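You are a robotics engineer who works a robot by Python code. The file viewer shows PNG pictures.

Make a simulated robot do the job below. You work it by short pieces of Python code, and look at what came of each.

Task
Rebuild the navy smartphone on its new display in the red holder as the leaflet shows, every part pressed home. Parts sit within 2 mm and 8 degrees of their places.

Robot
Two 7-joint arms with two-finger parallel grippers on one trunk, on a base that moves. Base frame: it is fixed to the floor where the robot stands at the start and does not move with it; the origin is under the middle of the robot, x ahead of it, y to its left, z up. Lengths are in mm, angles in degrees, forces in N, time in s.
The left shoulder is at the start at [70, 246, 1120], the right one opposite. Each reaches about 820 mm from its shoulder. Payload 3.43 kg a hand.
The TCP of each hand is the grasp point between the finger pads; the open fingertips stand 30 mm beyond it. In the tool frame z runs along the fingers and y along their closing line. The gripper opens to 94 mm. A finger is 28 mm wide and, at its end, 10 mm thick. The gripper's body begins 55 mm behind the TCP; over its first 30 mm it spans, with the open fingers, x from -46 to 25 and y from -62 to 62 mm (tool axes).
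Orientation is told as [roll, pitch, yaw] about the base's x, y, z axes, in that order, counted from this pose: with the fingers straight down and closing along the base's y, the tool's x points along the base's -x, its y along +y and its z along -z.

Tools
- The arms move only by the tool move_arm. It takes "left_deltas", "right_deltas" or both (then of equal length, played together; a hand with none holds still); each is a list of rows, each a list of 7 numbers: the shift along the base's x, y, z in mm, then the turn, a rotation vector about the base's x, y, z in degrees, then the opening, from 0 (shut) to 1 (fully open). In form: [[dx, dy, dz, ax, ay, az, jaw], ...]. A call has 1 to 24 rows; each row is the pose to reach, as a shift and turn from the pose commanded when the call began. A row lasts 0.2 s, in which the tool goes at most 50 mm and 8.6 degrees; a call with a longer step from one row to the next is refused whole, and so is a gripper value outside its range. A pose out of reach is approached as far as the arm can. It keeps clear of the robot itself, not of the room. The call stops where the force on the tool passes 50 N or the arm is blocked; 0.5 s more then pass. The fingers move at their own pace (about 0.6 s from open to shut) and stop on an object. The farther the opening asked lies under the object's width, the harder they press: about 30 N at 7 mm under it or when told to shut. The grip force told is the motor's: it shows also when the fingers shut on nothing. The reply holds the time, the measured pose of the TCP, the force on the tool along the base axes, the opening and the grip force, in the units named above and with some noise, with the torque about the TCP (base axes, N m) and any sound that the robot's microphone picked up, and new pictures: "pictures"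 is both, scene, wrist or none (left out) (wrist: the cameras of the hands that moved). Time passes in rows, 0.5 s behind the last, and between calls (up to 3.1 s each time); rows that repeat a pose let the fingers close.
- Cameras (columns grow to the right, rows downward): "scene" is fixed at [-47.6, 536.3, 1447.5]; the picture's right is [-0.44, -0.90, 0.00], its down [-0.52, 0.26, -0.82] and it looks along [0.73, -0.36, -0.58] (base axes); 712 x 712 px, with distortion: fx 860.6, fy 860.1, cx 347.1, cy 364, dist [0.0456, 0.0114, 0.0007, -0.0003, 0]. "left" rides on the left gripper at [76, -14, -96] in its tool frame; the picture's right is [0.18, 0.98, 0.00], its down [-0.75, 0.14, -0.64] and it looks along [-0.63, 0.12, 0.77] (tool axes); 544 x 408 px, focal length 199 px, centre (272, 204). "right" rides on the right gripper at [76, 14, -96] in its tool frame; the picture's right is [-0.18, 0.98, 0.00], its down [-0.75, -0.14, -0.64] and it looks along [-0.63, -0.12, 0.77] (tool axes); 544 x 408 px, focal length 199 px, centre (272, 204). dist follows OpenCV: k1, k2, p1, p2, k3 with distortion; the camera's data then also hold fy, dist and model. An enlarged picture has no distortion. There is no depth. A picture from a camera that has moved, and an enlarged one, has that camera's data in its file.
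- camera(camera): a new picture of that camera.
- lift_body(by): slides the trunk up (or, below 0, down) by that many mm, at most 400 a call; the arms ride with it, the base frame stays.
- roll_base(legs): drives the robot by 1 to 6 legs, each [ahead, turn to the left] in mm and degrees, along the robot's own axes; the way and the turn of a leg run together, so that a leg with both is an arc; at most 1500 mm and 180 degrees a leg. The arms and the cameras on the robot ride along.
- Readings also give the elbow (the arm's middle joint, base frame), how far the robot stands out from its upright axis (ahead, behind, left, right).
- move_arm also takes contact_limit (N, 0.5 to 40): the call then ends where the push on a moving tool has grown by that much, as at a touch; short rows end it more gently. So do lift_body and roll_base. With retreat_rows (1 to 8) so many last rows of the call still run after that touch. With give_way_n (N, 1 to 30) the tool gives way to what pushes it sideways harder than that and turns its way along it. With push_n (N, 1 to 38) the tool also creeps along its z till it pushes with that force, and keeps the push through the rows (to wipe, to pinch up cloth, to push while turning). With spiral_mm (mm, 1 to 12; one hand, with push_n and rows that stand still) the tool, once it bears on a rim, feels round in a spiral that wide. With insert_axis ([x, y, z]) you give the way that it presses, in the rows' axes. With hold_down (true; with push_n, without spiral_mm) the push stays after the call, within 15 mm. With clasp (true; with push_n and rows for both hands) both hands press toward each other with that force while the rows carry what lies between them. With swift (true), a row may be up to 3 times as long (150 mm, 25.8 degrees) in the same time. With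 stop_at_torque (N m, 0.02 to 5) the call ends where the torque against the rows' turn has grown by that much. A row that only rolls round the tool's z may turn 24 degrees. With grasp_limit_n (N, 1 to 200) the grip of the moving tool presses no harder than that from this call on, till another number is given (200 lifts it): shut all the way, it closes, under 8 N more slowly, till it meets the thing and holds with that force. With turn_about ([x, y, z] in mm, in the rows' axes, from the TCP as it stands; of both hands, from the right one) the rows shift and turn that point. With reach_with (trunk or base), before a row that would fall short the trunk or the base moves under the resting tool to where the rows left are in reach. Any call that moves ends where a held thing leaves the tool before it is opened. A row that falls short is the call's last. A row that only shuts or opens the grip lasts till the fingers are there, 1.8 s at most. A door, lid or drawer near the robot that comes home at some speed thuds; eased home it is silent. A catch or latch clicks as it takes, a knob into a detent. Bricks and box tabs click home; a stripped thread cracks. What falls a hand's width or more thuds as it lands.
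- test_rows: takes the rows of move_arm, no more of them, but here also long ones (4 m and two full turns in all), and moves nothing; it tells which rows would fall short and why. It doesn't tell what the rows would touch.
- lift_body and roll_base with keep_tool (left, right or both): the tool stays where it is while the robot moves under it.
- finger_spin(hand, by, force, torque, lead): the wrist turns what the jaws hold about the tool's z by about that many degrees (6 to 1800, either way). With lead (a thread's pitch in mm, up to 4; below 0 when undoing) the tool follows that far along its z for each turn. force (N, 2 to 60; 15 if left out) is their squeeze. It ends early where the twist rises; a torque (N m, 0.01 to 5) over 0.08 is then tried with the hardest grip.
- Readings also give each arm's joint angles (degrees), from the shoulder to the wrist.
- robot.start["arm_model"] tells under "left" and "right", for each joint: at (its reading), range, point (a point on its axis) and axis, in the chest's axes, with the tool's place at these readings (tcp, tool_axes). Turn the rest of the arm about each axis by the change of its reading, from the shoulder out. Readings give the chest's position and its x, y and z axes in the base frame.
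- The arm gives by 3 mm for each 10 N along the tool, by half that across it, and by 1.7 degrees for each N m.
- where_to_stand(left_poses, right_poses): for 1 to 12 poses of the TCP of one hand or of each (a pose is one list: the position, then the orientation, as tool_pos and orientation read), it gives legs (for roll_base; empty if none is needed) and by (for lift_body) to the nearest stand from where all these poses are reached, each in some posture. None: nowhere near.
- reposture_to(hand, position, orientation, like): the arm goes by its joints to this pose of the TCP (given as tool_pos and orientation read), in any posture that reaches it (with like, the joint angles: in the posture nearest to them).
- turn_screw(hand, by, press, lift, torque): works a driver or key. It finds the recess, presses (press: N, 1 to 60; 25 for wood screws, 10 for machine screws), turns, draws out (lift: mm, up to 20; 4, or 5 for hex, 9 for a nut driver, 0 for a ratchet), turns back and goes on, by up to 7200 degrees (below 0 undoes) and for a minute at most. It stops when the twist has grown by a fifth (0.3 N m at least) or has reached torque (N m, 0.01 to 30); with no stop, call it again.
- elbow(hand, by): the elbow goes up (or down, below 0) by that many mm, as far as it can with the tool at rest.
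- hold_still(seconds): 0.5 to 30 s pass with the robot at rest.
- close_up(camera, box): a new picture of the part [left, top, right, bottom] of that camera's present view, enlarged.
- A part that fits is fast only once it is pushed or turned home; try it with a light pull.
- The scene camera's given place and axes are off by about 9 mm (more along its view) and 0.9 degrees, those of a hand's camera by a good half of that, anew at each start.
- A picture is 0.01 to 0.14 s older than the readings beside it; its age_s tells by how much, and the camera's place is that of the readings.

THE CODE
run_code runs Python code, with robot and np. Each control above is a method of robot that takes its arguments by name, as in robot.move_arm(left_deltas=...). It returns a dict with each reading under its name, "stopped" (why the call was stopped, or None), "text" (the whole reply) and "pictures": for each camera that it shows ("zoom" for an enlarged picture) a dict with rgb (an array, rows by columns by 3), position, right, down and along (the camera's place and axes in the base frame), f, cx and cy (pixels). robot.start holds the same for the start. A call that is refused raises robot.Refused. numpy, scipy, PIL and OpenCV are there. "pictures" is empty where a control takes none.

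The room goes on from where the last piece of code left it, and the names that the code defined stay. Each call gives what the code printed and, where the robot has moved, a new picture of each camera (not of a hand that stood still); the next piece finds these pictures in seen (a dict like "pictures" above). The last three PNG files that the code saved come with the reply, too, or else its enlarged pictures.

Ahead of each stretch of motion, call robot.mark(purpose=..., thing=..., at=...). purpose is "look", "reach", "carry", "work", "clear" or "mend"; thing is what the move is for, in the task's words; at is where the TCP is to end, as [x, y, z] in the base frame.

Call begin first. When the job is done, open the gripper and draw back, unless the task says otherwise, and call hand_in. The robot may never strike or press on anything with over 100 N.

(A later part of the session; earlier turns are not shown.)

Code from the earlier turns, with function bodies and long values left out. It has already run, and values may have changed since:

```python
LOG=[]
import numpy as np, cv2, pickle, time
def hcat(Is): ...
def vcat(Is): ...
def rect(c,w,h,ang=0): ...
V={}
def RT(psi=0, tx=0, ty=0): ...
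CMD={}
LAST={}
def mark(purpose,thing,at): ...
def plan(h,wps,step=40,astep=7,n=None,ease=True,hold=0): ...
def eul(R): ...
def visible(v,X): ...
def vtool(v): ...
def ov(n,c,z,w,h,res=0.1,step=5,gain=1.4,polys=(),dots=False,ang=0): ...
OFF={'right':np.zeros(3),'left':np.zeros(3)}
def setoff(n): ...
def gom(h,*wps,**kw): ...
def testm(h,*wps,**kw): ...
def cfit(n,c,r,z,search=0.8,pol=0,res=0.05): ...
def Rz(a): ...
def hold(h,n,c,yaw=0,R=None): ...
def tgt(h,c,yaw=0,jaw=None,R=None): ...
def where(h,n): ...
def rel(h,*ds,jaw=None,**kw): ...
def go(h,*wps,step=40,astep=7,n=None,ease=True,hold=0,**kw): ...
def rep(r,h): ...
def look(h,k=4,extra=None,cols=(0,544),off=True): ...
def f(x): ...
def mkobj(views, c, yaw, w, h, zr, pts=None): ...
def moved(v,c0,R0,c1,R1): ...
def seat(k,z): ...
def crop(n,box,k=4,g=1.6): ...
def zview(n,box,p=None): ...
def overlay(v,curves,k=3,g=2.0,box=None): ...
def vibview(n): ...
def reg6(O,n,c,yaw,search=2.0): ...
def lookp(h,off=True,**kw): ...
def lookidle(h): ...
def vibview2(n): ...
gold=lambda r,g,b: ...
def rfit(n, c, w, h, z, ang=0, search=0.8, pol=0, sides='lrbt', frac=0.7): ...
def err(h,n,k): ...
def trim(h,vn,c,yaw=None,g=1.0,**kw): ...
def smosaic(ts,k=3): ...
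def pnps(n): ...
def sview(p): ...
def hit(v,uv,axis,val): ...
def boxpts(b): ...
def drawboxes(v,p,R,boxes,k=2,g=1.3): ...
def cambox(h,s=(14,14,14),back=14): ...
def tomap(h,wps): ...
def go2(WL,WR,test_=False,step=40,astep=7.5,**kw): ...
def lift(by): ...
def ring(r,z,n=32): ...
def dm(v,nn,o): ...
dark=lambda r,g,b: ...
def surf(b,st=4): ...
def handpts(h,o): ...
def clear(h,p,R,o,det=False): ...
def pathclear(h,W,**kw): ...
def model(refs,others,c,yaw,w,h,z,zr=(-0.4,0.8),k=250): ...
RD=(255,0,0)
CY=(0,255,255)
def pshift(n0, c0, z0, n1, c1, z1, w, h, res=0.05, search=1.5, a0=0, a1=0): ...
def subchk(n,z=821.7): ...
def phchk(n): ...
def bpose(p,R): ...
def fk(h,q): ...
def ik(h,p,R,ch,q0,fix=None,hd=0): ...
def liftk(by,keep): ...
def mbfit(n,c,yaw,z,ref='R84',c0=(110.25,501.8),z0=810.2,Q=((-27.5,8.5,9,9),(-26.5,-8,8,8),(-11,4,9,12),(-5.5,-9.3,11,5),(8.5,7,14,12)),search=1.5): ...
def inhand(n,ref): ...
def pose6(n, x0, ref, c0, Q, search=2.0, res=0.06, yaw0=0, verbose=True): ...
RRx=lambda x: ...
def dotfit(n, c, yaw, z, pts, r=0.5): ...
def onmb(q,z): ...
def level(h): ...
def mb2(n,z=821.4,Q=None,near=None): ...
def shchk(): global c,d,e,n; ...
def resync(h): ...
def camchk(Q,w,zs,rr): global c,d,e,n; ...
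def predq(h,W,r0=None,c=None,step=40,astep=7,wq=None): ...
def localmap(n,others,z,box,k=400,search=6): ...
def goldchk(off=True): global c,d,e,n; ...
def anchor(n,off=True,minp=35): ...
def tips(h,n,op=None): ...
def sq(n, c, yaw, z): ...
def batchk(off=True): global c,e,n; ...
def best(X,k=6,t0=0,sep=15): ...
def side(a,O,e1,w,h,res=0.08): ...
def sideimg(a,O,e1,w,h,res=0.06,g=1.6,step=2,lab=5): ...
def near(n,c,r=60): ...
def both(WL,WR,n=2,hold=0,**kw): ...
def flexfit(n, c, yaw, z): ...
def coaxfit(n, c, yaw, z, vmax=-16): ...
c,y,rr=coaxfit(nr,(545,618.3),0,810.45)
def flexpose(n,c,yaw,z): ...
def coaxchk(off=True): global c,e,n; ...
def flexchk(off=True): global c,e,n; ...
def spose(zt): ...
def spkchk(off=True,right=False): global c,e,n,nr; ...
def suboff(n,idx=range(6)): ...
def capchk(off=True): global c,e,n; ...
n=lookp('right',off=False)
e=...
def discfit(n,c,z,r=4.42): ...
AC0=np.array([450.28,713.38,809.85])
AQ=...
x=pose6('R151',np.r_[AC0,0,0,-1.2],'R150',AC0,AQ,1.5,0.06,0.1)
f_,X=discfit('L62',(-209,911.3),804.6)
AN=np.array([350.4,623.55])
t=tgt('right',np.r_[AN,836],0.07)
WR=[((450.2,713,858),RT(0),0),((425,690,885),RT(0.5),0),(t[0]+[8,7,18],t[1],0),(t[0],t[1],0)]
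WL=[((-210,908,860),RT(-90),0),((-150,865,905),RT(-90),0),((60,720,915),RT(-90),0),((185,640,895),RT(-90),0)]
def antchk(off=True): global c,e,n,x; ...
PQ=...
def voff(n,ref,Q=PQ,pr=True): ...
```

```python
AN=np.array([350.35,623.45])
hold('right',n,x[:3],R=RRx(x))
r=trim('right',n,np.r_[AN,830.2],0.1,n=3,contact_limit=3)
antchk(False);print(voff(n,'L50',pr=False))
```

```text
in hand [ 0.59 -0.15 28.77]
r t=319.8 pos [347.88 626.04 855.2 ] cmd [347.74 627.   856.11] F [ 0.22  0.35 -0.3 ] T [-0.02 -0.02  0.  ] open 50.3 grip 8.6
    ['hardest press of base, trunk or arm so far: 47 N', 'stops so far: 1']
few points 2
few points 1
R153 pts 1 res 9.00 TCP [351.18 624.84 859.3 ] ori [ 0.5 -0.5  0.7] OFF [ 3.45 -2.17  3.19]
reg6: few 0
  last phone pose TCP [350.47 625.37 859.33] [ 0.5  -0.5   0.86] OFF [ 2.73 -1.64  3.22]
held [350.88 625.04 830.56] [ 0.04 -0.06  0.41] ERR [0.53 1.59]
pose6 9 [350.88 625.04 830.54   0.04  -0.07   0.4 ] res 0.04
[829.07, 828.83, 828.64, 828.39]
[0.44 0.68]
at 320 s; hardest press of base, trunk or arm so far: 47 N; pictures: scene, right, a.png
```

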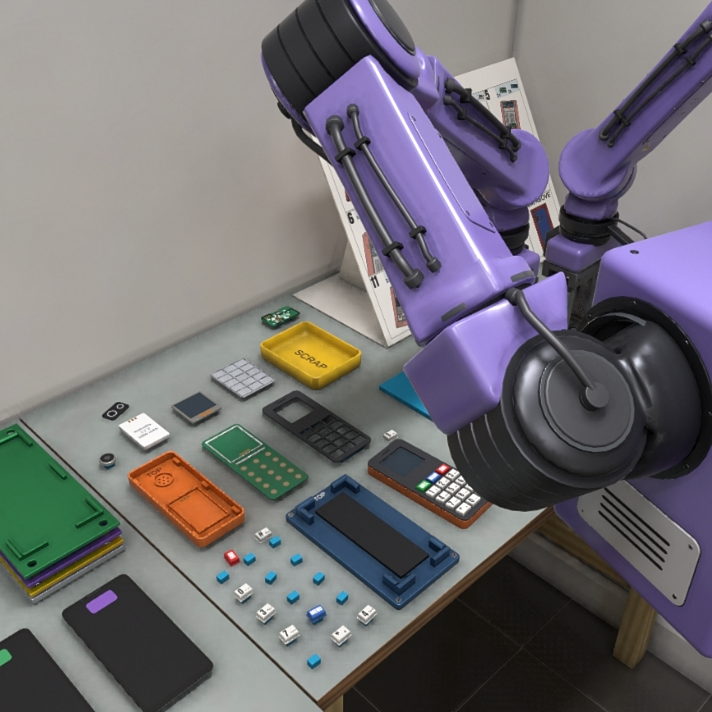

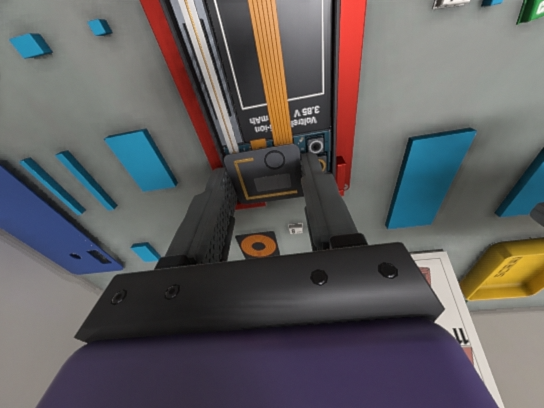

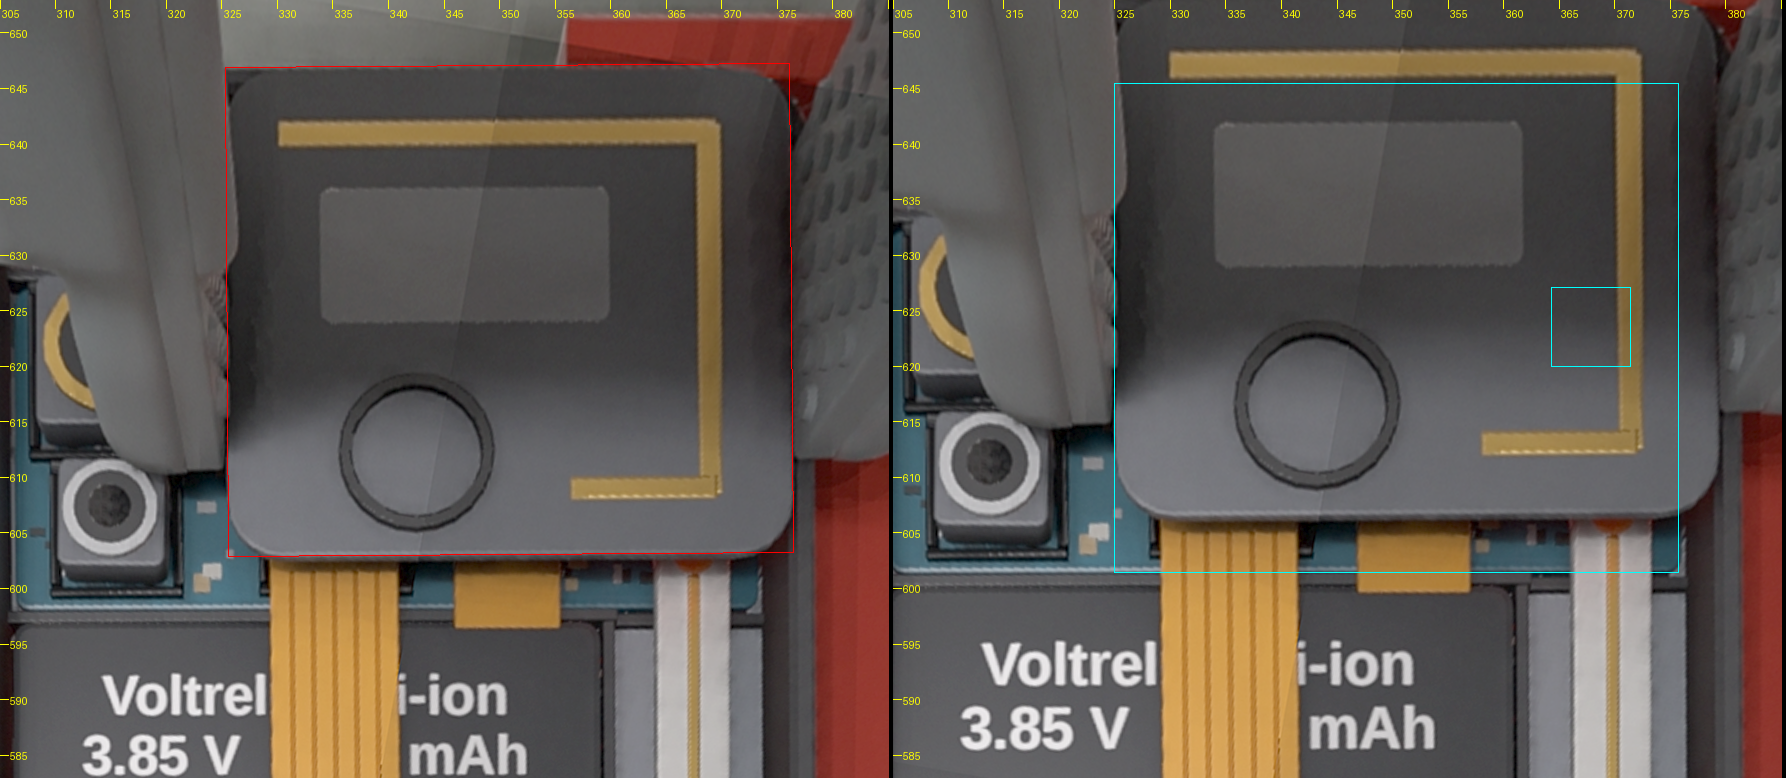

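```python
def reloc(n,ref,Q,search=2.0,off=False,c0=(340,590,824.25)):
    c0=np.array(c0,float);QQ=[(q[0]-c0[0],q[1]-c0[1],w,h,z-c0[2]) for q,z,w,h in Q]
    x=pose6(n,np.r_[c0,0,0,0],ref,c0,QQ,search,0.07,0)
    w=moved(V[n],x[:3],RRx(x),c0,np.eye(3));V[n]['o'],V[n]['R']=w['o'],w['R']
    p,R=setoff(n) if off else vtool(V[n]);print(' reloc TCP',p,eul(R),'OFF',p-CMD[V[n]['cam']]['p'])
PQ2=PQ[:5]+[((309,577.5),824.25,7,7),((355,577.5),824.25,7,7),((323,603.5),821.5,4.5,5),((362,581),822.5,9,7),((436,583),808.3,8,8),((466,583),808.3,8,8),((436,632),808.3,8,8),((466,632),808.3,8,8),((350,599),824.3,14,4)]
reloc('R153','R152',PQ2)
c,e=where('right','R153');print(c,e,c[:2]-AN,tips('right','R153')[:,2]);print(voff('R153','L50'))
hcat([ov(a,(360,590),812,260,130,0.28,20,1.5) for a in('R152','R153')]).save('a.png')
```

```text
pose6 14 [340.57 590.64 824.86  -0.06   0.15   0.04] res 0.05
 reloc TCP [349.84 624.68 858.78] [ 0.56 -0.65  0.81] OFF [ 2.1  -2.32  2.67]
[350.32 624.38 830.01] [ 0.1  -0.21  0.36] [-0.03  0.93] [828.61 828.33 828.04 827.76]
R153 L50 [[-0.07, -0.21, 0.98], [-0.04, -0.16, 0.99], [-0.05, -0.22, 0.97], [-0.03, -0.15, 0.99], [-0.14, 0.08, 0.72], [-0.02, -1.2, 0.52], [-0.14, -0.3, 0.57]]
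[-0.05 -0.16]
at 320 s; hardest press of base, trunk or arm so far: 47 N; pictures: a.png
```

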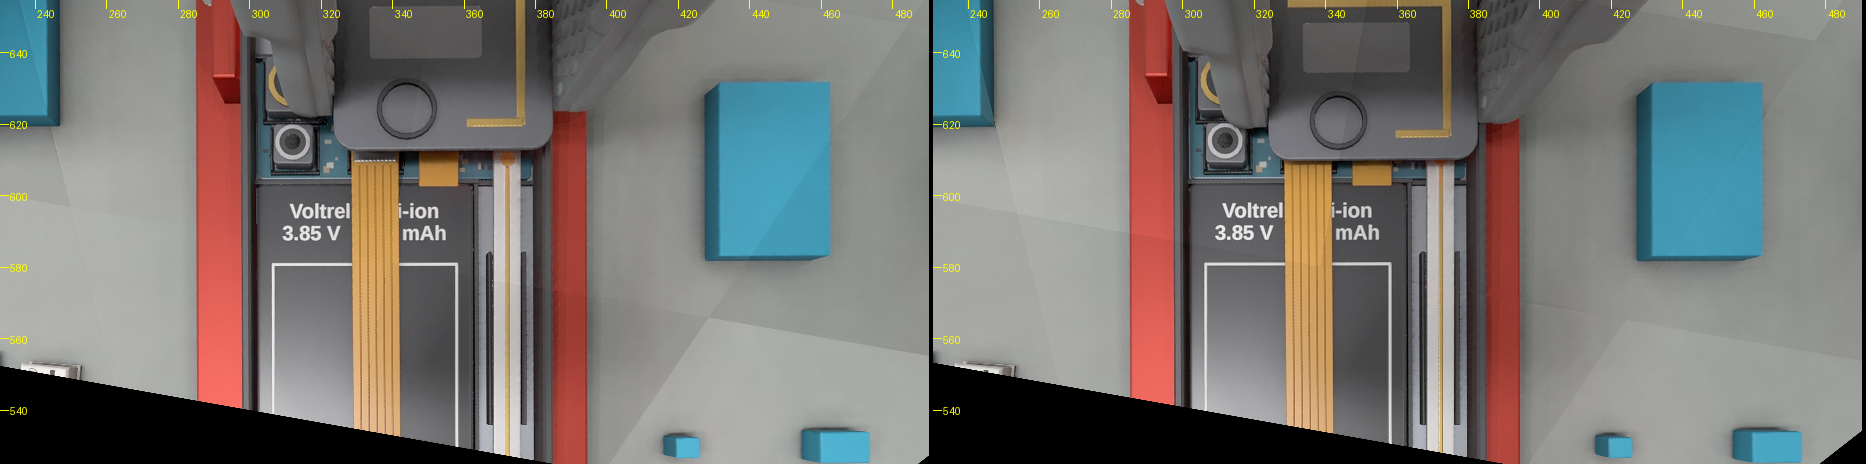

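```python
def antchk():
    global n,c,e,x
    n=lookp('right',off=False);reloc(n,'R152',PQ2);c,e=where('right',n);print('held',c,e,'ERR',c[:2]-AN);x=pose6(n,np.r_[c,e],'R150',AC0,AQ,1.0,0.06,0.1);print(tips('right',n)[:,2].round(2).tolist())
    hcat([ov(n,(345,618),x[2],80,70,0.09,5,1.5,polys=[(rect(AN,50.8,44,0.07),CY)])]).save('a.png')
r=go('right',(CMD['right']['p']+[0,-0.7,0.05],Rz(-0.15)@CMD['right']['R']),n=1)
antchk()
```

```text
r t=320.2 pos [348.41 623.77 856.2 ] cmd [347.74 626.3  856.16] F [-0.03 -0.41  0.  ] T [-0.01  0.    0.01] open 50.3 grip 8.5
    ['hardest press of base, trunk or arm so far: 47 N', 'stops so far: 1']
few points 4
few points 3
R154 pts 3 res 9.00 TCP [351.71 622.57 860.3 ] ori [ 0.6  -0.7   0.19] OFF [ 3.97 -3.74  4.14]
reg6: few 0
  last phone pose TCP [351.   623.1  860.33] [ 0.6  -0.7   0.35] OFF [ 3.26 -3.21  4.17]
pose6 14 [341.1  589.42 826.04   0.01  -0.03  -0.03] res 0.06
 reloc TCP [349.9  623.69 858.53] [ 0.59 -0.67  0.38] OFF [ 2.16 -2.61  2.37]
held [350.39 623.4  829.75] [ 0.13 -0.23 -0.07] ERR [ 0.04 -0.05]
pose6 9 [350.39 623.4  829.75   0.13  -0.23  -0.07] res 0.04
[828.37, 828.08, 827.78, 827.5]
at 320 s; hardest press of base, trunk or arm so far: 47 N; pictures: scene, a.png
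```

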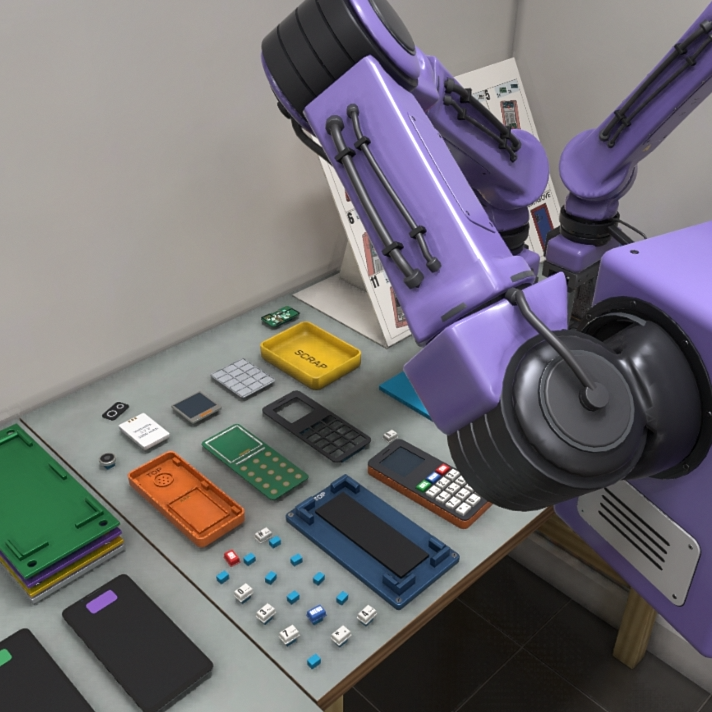

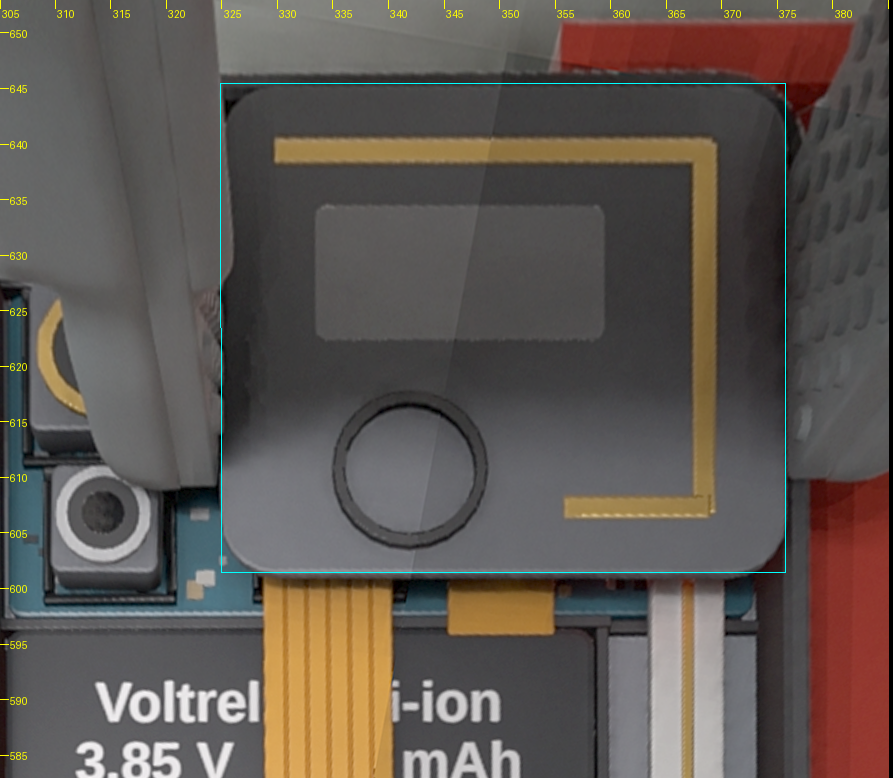

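```python
mark('clear','antenna cover',(349.9,623.7,858.5))
r=rel('right',(0,0,0),jaw=55,n=1,hold=1,grasp_limit_n=200)
n=lookp('right',off=False);reloc(n,'R152',PQ2,off=True)
x=pose6(n,np.r_[AN,827.8,0,0,0],'R150',AC0,AQ,1.5,0.06,0.1)
hcat([ov(n,(345,618),x[2],80,70,0.09,5,1.5,polys=[(rect(AN,50.8,44,0.07),CY)])]).save('a.png')
```

```text
r t=321.0 pos [347.39 624.52 856.1 ] cmd [347.74 626.3  856.16] F [0.  0.  0.1] T [-0.03 -0.    0.02] open 55.6 grip 0.0
    ['hardest press of base, trunk or arm so far: 47 N', 'stops so far: 1']
few points 5
few points 4
R155 pts 4 res 9.00 TCP [350.69 623.32 860.2 ] ori [ 0.6  -0.6   0.19] OFF [ 2.95 -2.99  4.04]
reg6: few 0
  last phone pose TCP [349.98 623.84 860.23] [ 0.6  -0.6   0.35] OFF [ 2.24 -2.46  4.07]
pose6 14 [340.57 590.66 825.32   0.03   0.11   0.03] res 0.07
 reloc TCP [349.36 623.2  859.16] [ 0.57 -0.71  0.33] OFF [ 1.62 -3.1   3.  ]
pose6 9 [350.38 623.63 827.56   0.01  -0.11  -0.14] res 0.04
at 321 s; hardest press of base, trunk or arm so far: 47 N; pictures: scene, right, a.png
```

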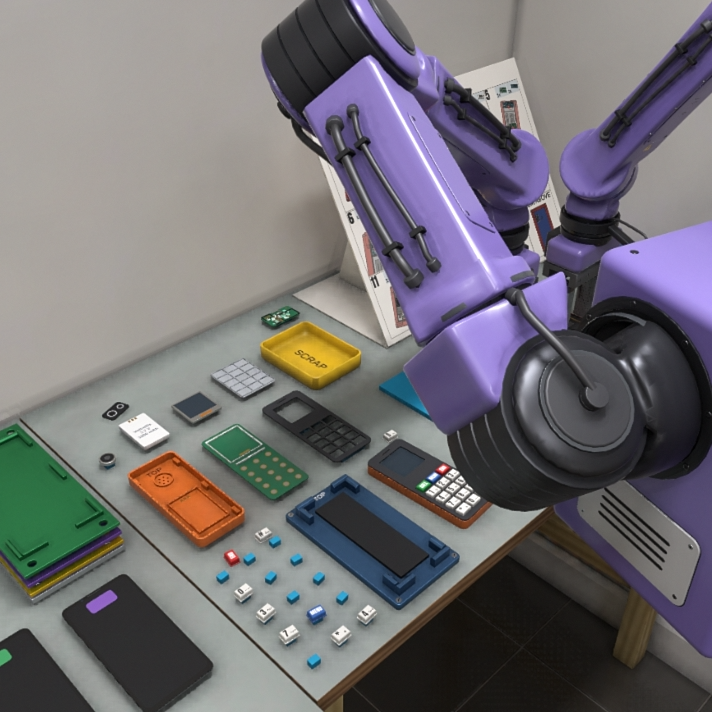

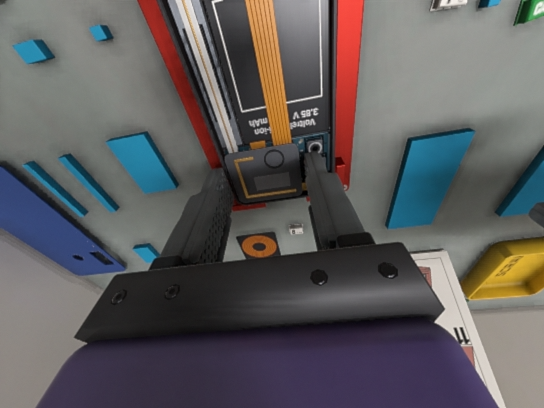

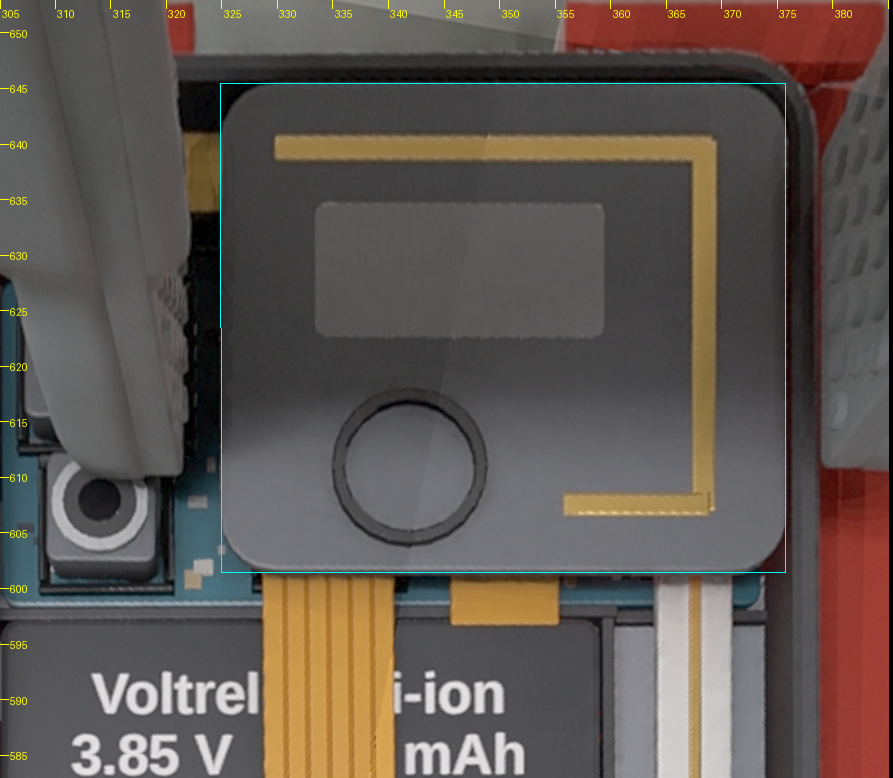

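```python
mark('work','antenna cover',(350.6,632.8,858.6))
R=RT(0,0,-8);p=np.array([350.6,623.2,830.4])-R@[14,0,30.6];print(p)
W=[((349.6,624,862.5),RT(0,0,-1.5),50),(p,R,0)]
testm('right',*W,n=4)
r=gom('right',*W,n=4,hold=2)
n=lookp('right',off=False);reloc(n,'R152',PQ2,3.0);print(tips('right',n))
hcat([ov(n,(345,618),827.5,80,70,0.09,5,1.5,polys=[(rect(AN,50.8,44,0.07),CY)])]).save('a.png')
```

```text
[350.6  632.81 862.65]
4 every row is in reach
r t=322.4 pos [347.76 633.75 859.  ] cmd [348.98 635.91 859.65] F [1.11 0.17 0.4 ] T [ 0.01  0.01 -0.03] open 0.1 grip 20.8
    ['hardest press of base, trunk or arm so far: 47 N', 'stops so far: 1']
R156 pts 22 res 0.19 TCP [351.25 632.38 862.42] ori [7.71 0.02 0.12] OFF [ 2.27 -3.53  2.76]
reg6: few 0
  last phone pose TCP [350.51 632.9  862.45] [7.71 0.02 0.28] OFF [ 1.53 -3.    2.79]
pose6 13 [339.91 590.03 824.21  -0.    -0.07  -0.04] res 0.09
 reloc TCP [350.62 632.89 862.47] [7.71 0.09 0.32] OFF [ 1.64 -3.02  2.82]
[[350.53 650.87 834.03]
 [350.68 623.12 830.27]
 [350.43 650.87 834.03]
 [350.58 623.12 830.27]]
at 322 s; hardest press of base, trunk or arm so far: 47 N; pictures: scene, right, a.png
```

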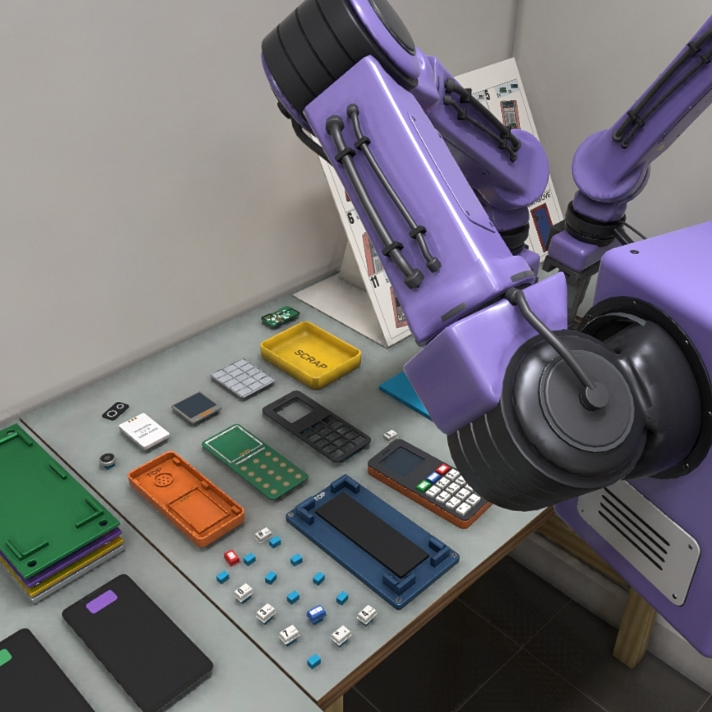

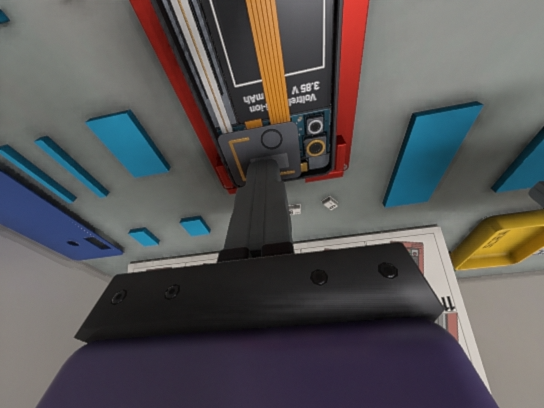

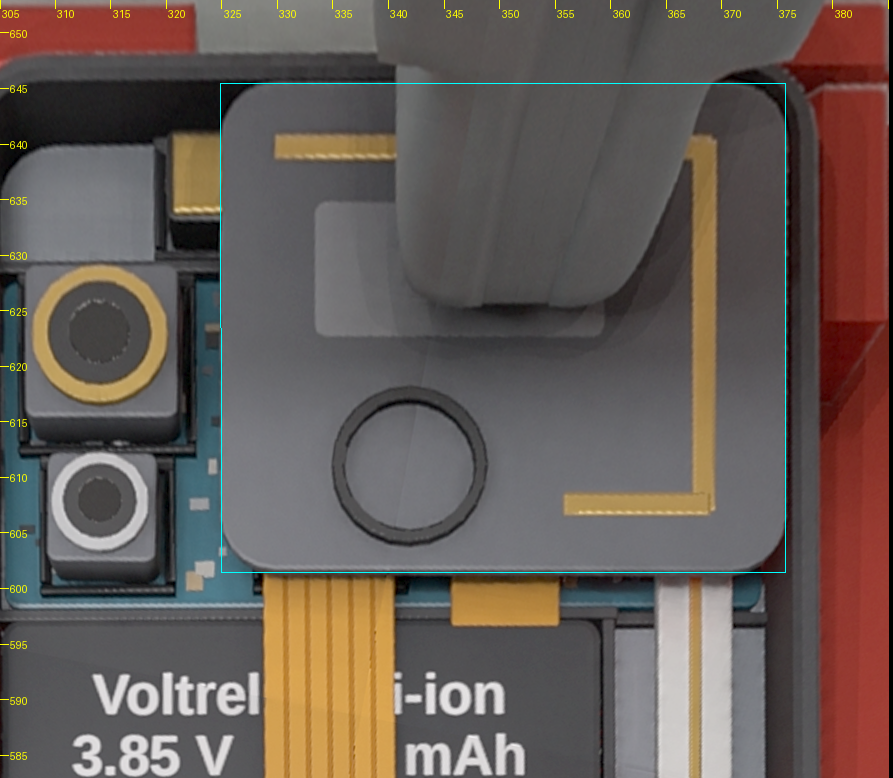

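```python
r=rel('right',(0,0,-10.5),n=5,contact_limit=15)
n=lookp('right',off=False);reloc(n,'R152',PQ2,3.0);print(tips('right',n))
x=pose6(n,np.r_[AN,826.4,0,0,0],'R150',AC0,AQ,1.5,0.06,0.1)
hcat([ov(n,(345,618),826.4,80,70,0.09,5,1.5,polys=[(rect(AN,50.8,44,0.07),CY)])]).save('a.png')
```

```text
r t=323.7 pos [349.02 634.08 855.9 ] cmd [348.98 635.91 849.15] F [ 0.6   0.23 14.1 ] T [-0.17 -0.06  0.01] open 0.1 grip 21.7
    ['heard: snap', 'hardest press of base, trunk or arm so far: 47 N', 'stops so far: 1']
R157 pts 21 res 0.23 TCP [351.37 632.53 858.11] ori [ 7.8  -0.12  0.13] OFF [ 2.39 -3.38  8.96]
reg6: few 0
  last phone pose TCP [350.64 633.06 858.14] [ 7.8  -0.12  0.29] OFF [ 1.66 -2.85  8.99]
pose6 13 [339.84 590.06 824.03  -0.01  -0.2   -0.07] res 0.10
 reloc TCP [350.86 633.   858.33] [7.81 0.07 0.36] OFF [ 1.88 -2.91  9.18]
[[350.76 651.03 829.91]
 [350.93 623.29 826.11]
 [350.66 651.03 829.91]
 [350.83 623.29 826.11]]
pose6 7 [350.34 623.75 826.15  -0.06   0.01  -0.14] res 0.06
at 324 s; hardest press of base, trunk or arm so far: 47 N; pictures: scene, right, a.png
```

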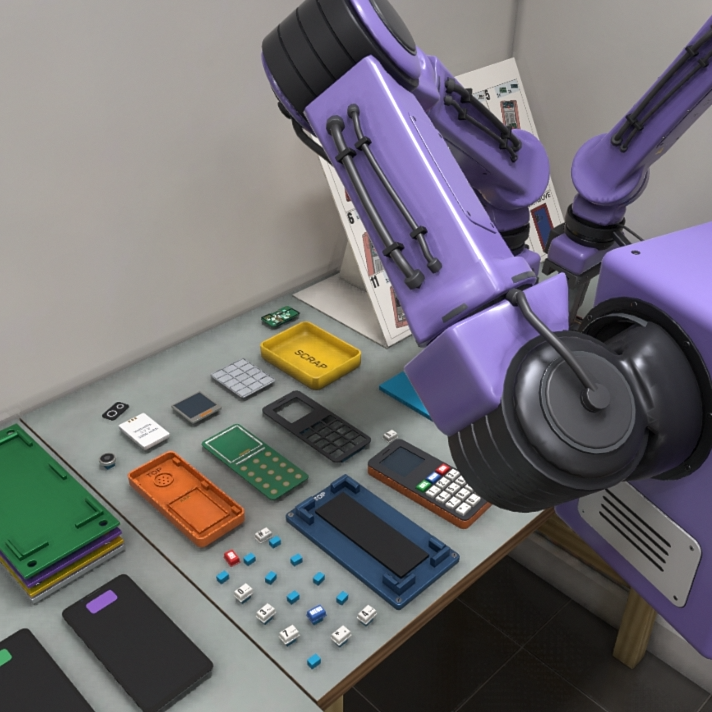

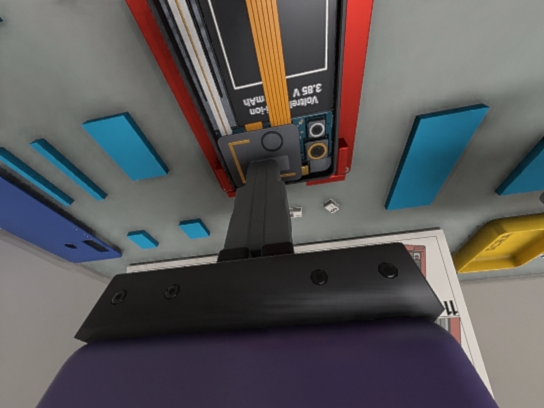

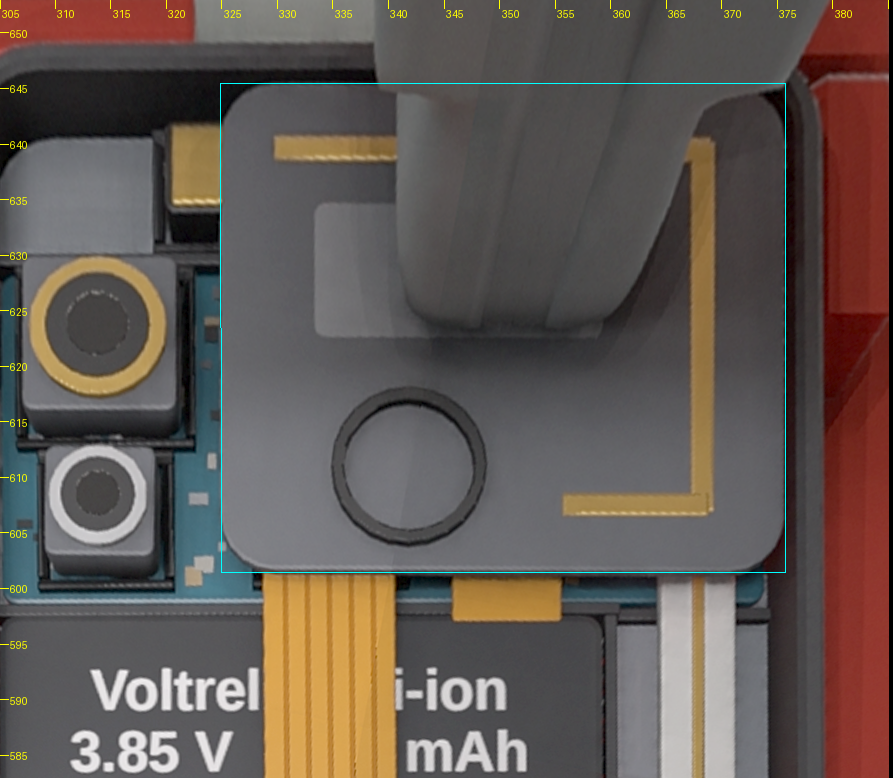

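```python
vb=best((490,503,806),12)
obs=[];obs2=[]
for a in vb:
    try:
        d=cfit(a,(470.3,502),1.2,806,1.0);q=rfit(a,(508.3,503.6),6,5,806,2.5,1.2,pol=-1);print(a,V[a].get('anch'),d.round(2),q.round(2))
    except Exception as e: print(a,e)
vcat([hcat([ov(a,(490,502),806,60,26,0.065,5,1.5) for a in vb[i:i+2]]) for i in(0,2,4)]).save('a.png')
```

```text
R114 0.138 [520. 590. 942.]
R9 0.155 [323. 492. 935.]
R108 0.162 [522. 582. 974.]
R132 0.165 [362. 485. 946.]
R139 0.167 [407. 464. 931.]
R107 0.177 [536. 590. 978.]
R127 0.177 [352. 484. 958.]
R135 0.182 [464. 472. 976.]
R111 0.184 [ 521.  582. 1000.]
R140 0.191 [484. 459. 974.]
R64 0.196 [281. 494. 974.]
R77 0.205 [323. 458. 946.]
R114 None [469.66 501.97   1.2    0.03] [508.11 503.71   5.96   4.96   2.74]
R9 None [470.72 502.43   1.23   0.02] [508.27 504.17   2.9    3.05 -16.02]
R108 None [469.61 502.06   1.19   0.01] [508.17 503.87   5.95   4.95   2.75]
R132 True [470.28 502.13   0.     0.04] [508.58 503.65   5.76   4.93  -8.15]
R139 None [470.23 502.62   1.22   0.02] [508.87 504.45   5.92   4.94   2.88]
R107 None [469.57 502.03   1.18   0.01] [508.1  503.85   5.93   4.95   2.74]
R127 True [470.31 502.15   0.     0.04] [508.67 503.53   5.9    6.23  -9.52]
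R135 True [470.09 502.28   0.12   0.04] [508.16 502.91   6.15   6.46  -0.99]
R111 None [469.67 502.08   1.18   0.02] [508.19 503.92   5.92   4.92   2.61]
R140 True [470.61 501.89   1.03   0.13] [508.07 503.78   6.18   5.02   6.97]
R64 True [470.63 502.74   1.2    0.02] [508.77 504.53   5.27   5.39 -10.05]
R77 None [470.67 502.61   1.2    0.02] [509.25 504.46   5.81   4.91   2.68]
at 324 s; hardest press of base, trunk or arm so far: 47 N; pictures: a.png
```

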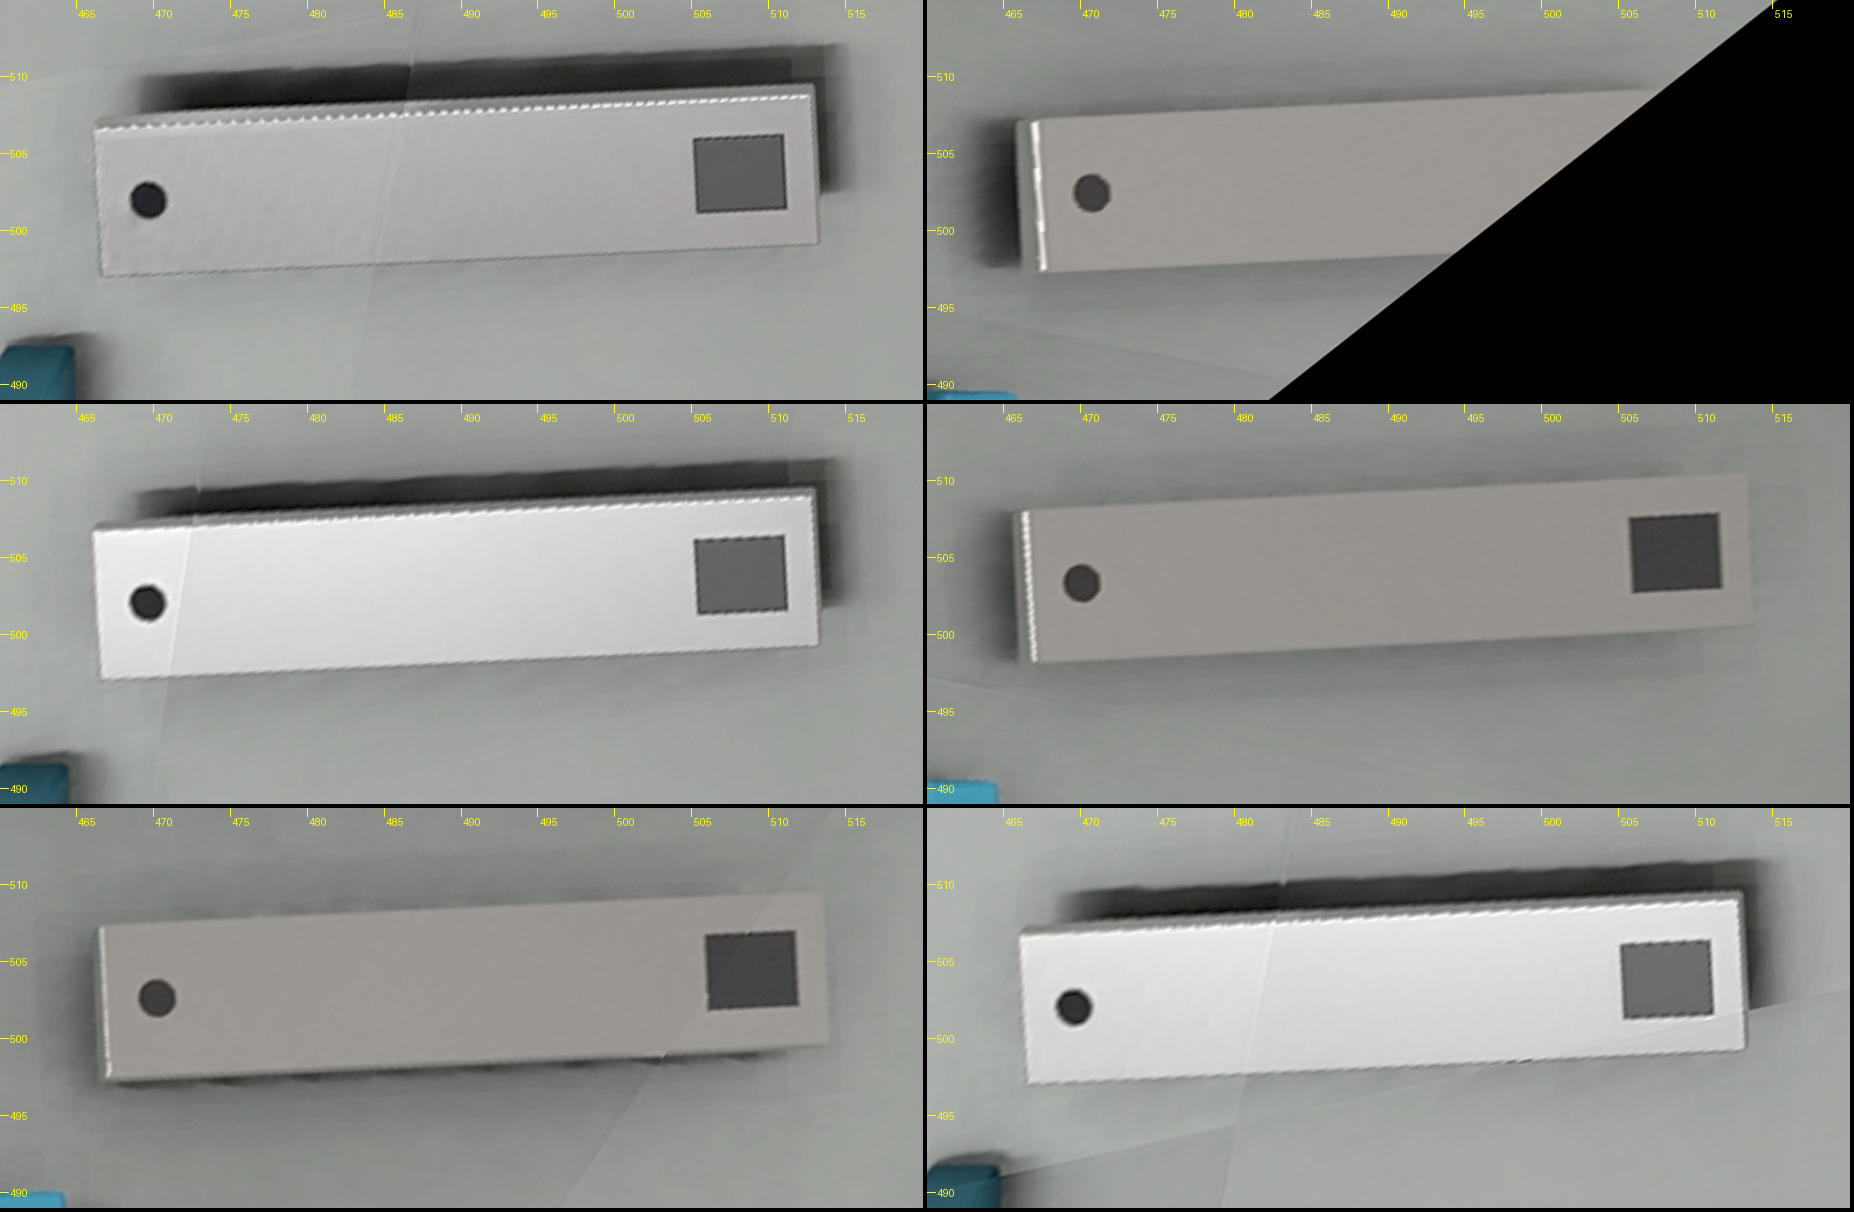

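```python
L=[a for a in('L44','L50','L56','L59','L32','R55','R53','R149','R150','R157','R156') if a in V and visible(V[a],np.array([490,503,806.]))[0]];print(L,[V[a]['o'].round(0) for a in L])
vcat([hcat([ov(a,(490,504),806.65,60,24,0.065,5,2.0) for a in L[i:i+2]]) for i in(0,2,4) if L[i:i+2]]).save('a.png')
```

```text
['L50', 'L56', 'L59', 'R55'] [array([327., 641., 952.]), array([350., 594., 953.]), array([351., 588., 952.]), array([ 522.,  782., 1039.])]
at 324 s; hardest press of base, trunk or arm so far: 47 N; pictures: a.png
```

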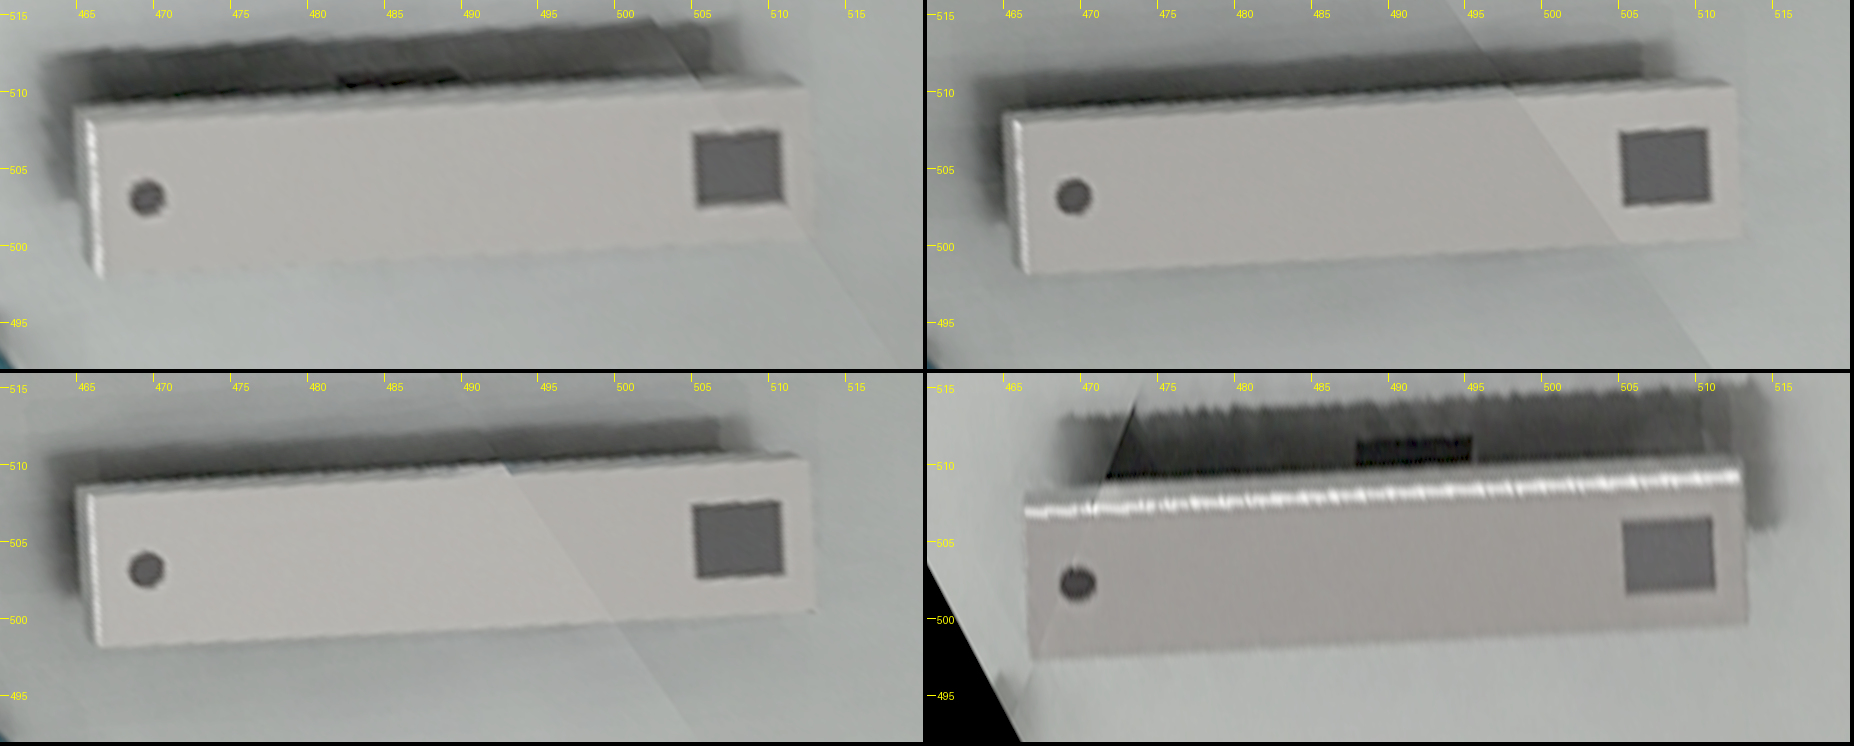

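```python
BK=np.array([489.9,503.25,806.65])
OFF['right']=np.array([2.0,-3.4,3.0])
WR=[((351,633,868),RT(0,0,-8),0),((385,605,888),RT(22,0,-4),8),((470,525,880),RT(78),16),((489,504,860),RT(92),16),((BK[0],BK[1],845),RT(92.7),16)]
print(predq('right',WR+[((440,506,880),RT(91)),((350.4,511,858),RT(90))]).round(0)[::2]);testm('right',*WR)
```

```text
[[ 359.  397. 1323.  148.   -2.   13.  114.   -1.  -31.   10.]
 [ 385.  383. 1329.  150.    3.   13.  116.   -5.  -36.    2.]
 [ 412.  369. 1330.  151.    9.   11.  117.  -10.  -39.   -8.]
 [ 437.  354. 1329.  152.   15.   10.  120.  -16.  -41.  -18.]
 [ 460.  337. 1325.  154.   20.    8.  122.  -23.  -43.  -28.]
 [ 483.  319. 1320.  156.   26.    5.  124.  -29.  -46.  -39.]
 [ 503.  298. 1313.  158.   31.    3.  126.  -35.  -48.  -49.]
 [ 525.  278. 1300.  160.   37.   -2.  128.  -42.  -49.  -60.]
 [ 523.  283. 1300.  159.   36.   -0.  130.  -44.  -48.  -61.]
 [ 492.  301. 1320.  158.   29.    9.  134.  -40.  -46.  -52.]
 [ 454.  348. 1323.  152.   19.   18.  135.  -41.  -38.  -43.]]
17 every row is in reach
at 324 s; hardest press of base, trunk or arm so far: 47 N; pictures: scene
```

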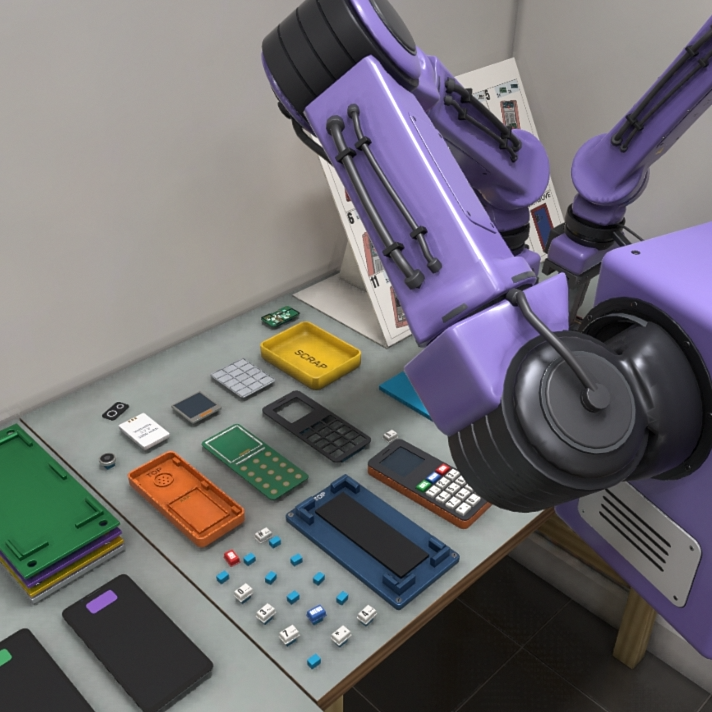

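```python
def planup(h,dz,W,**kw):
    c=CMD[h];CMD[h]=dict(c,p=c['p']+[0,0,dz])
    try: rows,end=plan(h,tomap(h,W),**kw)
    finally: CMD[h]=c
    rows=[[0,0,dz,0,0,0,round(c['j'],4)]]+[[a[0],a[1],a[2]+dz]+a[3:] for a in rows]
    return rows,end
def goup(h,dz,W,mv={},**kw):
    rows,end=planup(h,dz,W,**kw);t=robot.test_rows(**{h+'_deltas':rows})['text']
    if 'every row is in reach' not in t: print('NOT RUN',t);return
    r=robot.move_arm(**{h+'_deltas':rows},**mv);LOG.append(r);LAST[h]=r;CMD[h]=end;rep(r,h);return r
mark('reach','metal bracket',(489.9,503.25,845))
r=goup('right',14,WR[1:])
nr=look('right')
def bkfit(n,c,yaw,z):
    R2=Rz(yaw)[:2,:2];q=rfit(n,np.array(c[:2])+R2@[18.5,0],6,5,z,yaw,1.0,pol=-1);d=cfit(n,np.array(c[:2])+R2@[-20,0],1.2,z,0.6);return q.round(2),d.round(2)
print(bkfit(nr,BK,2.7,806.65),bkfit('R114',BK,2.7,806.65),bkfit('R139',BK,2.7,806.65),bkfit('R108',BK,2.7,806.65))
ov(nr,(490,503),806.65,66,44,0.06,5,1.5).save('a.png')
```

```text
r t=327.6 pos [487.83 504.02 842.6 ] cmd [487.9  506.65 842.  ] F [ 0.03  0.1  -0.2 ] T [-0.02 -0.    0.  ] open 15.6 grip 0.1
    ['hardest press of base, trunk or arm so far: 47 N', 'stops so far: 1']
R158 pts 13 res 0.24 TCP [489.8  502.58 843.9 ] ori [ 0.95  0.51 92.57] OFF [ 1.9  -4.07  1.9 ]
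(array([508.24, 504.24,   5.86,   4.87,   2.66]), array([469.97, 502.44,   1.12,   0.04])) (array([508.16, 504.12,   5.94,   4.94,   2.74]), array([469.9, 502.4,   1.2,   0. ])) (array([508.34, 504.24,   5.89,   4.91,   2.88]), array([469.9 , 502.43,   1.21,   0.  ])) (array([508.22, 504.17,   5.92,   4.93,   2.75]), array([469.82, 502.37,   1.18,   0.01]))
at 328 s; hardest press of base, trunk or arm so far: 47 N; pictures: scene, right, a.png
```

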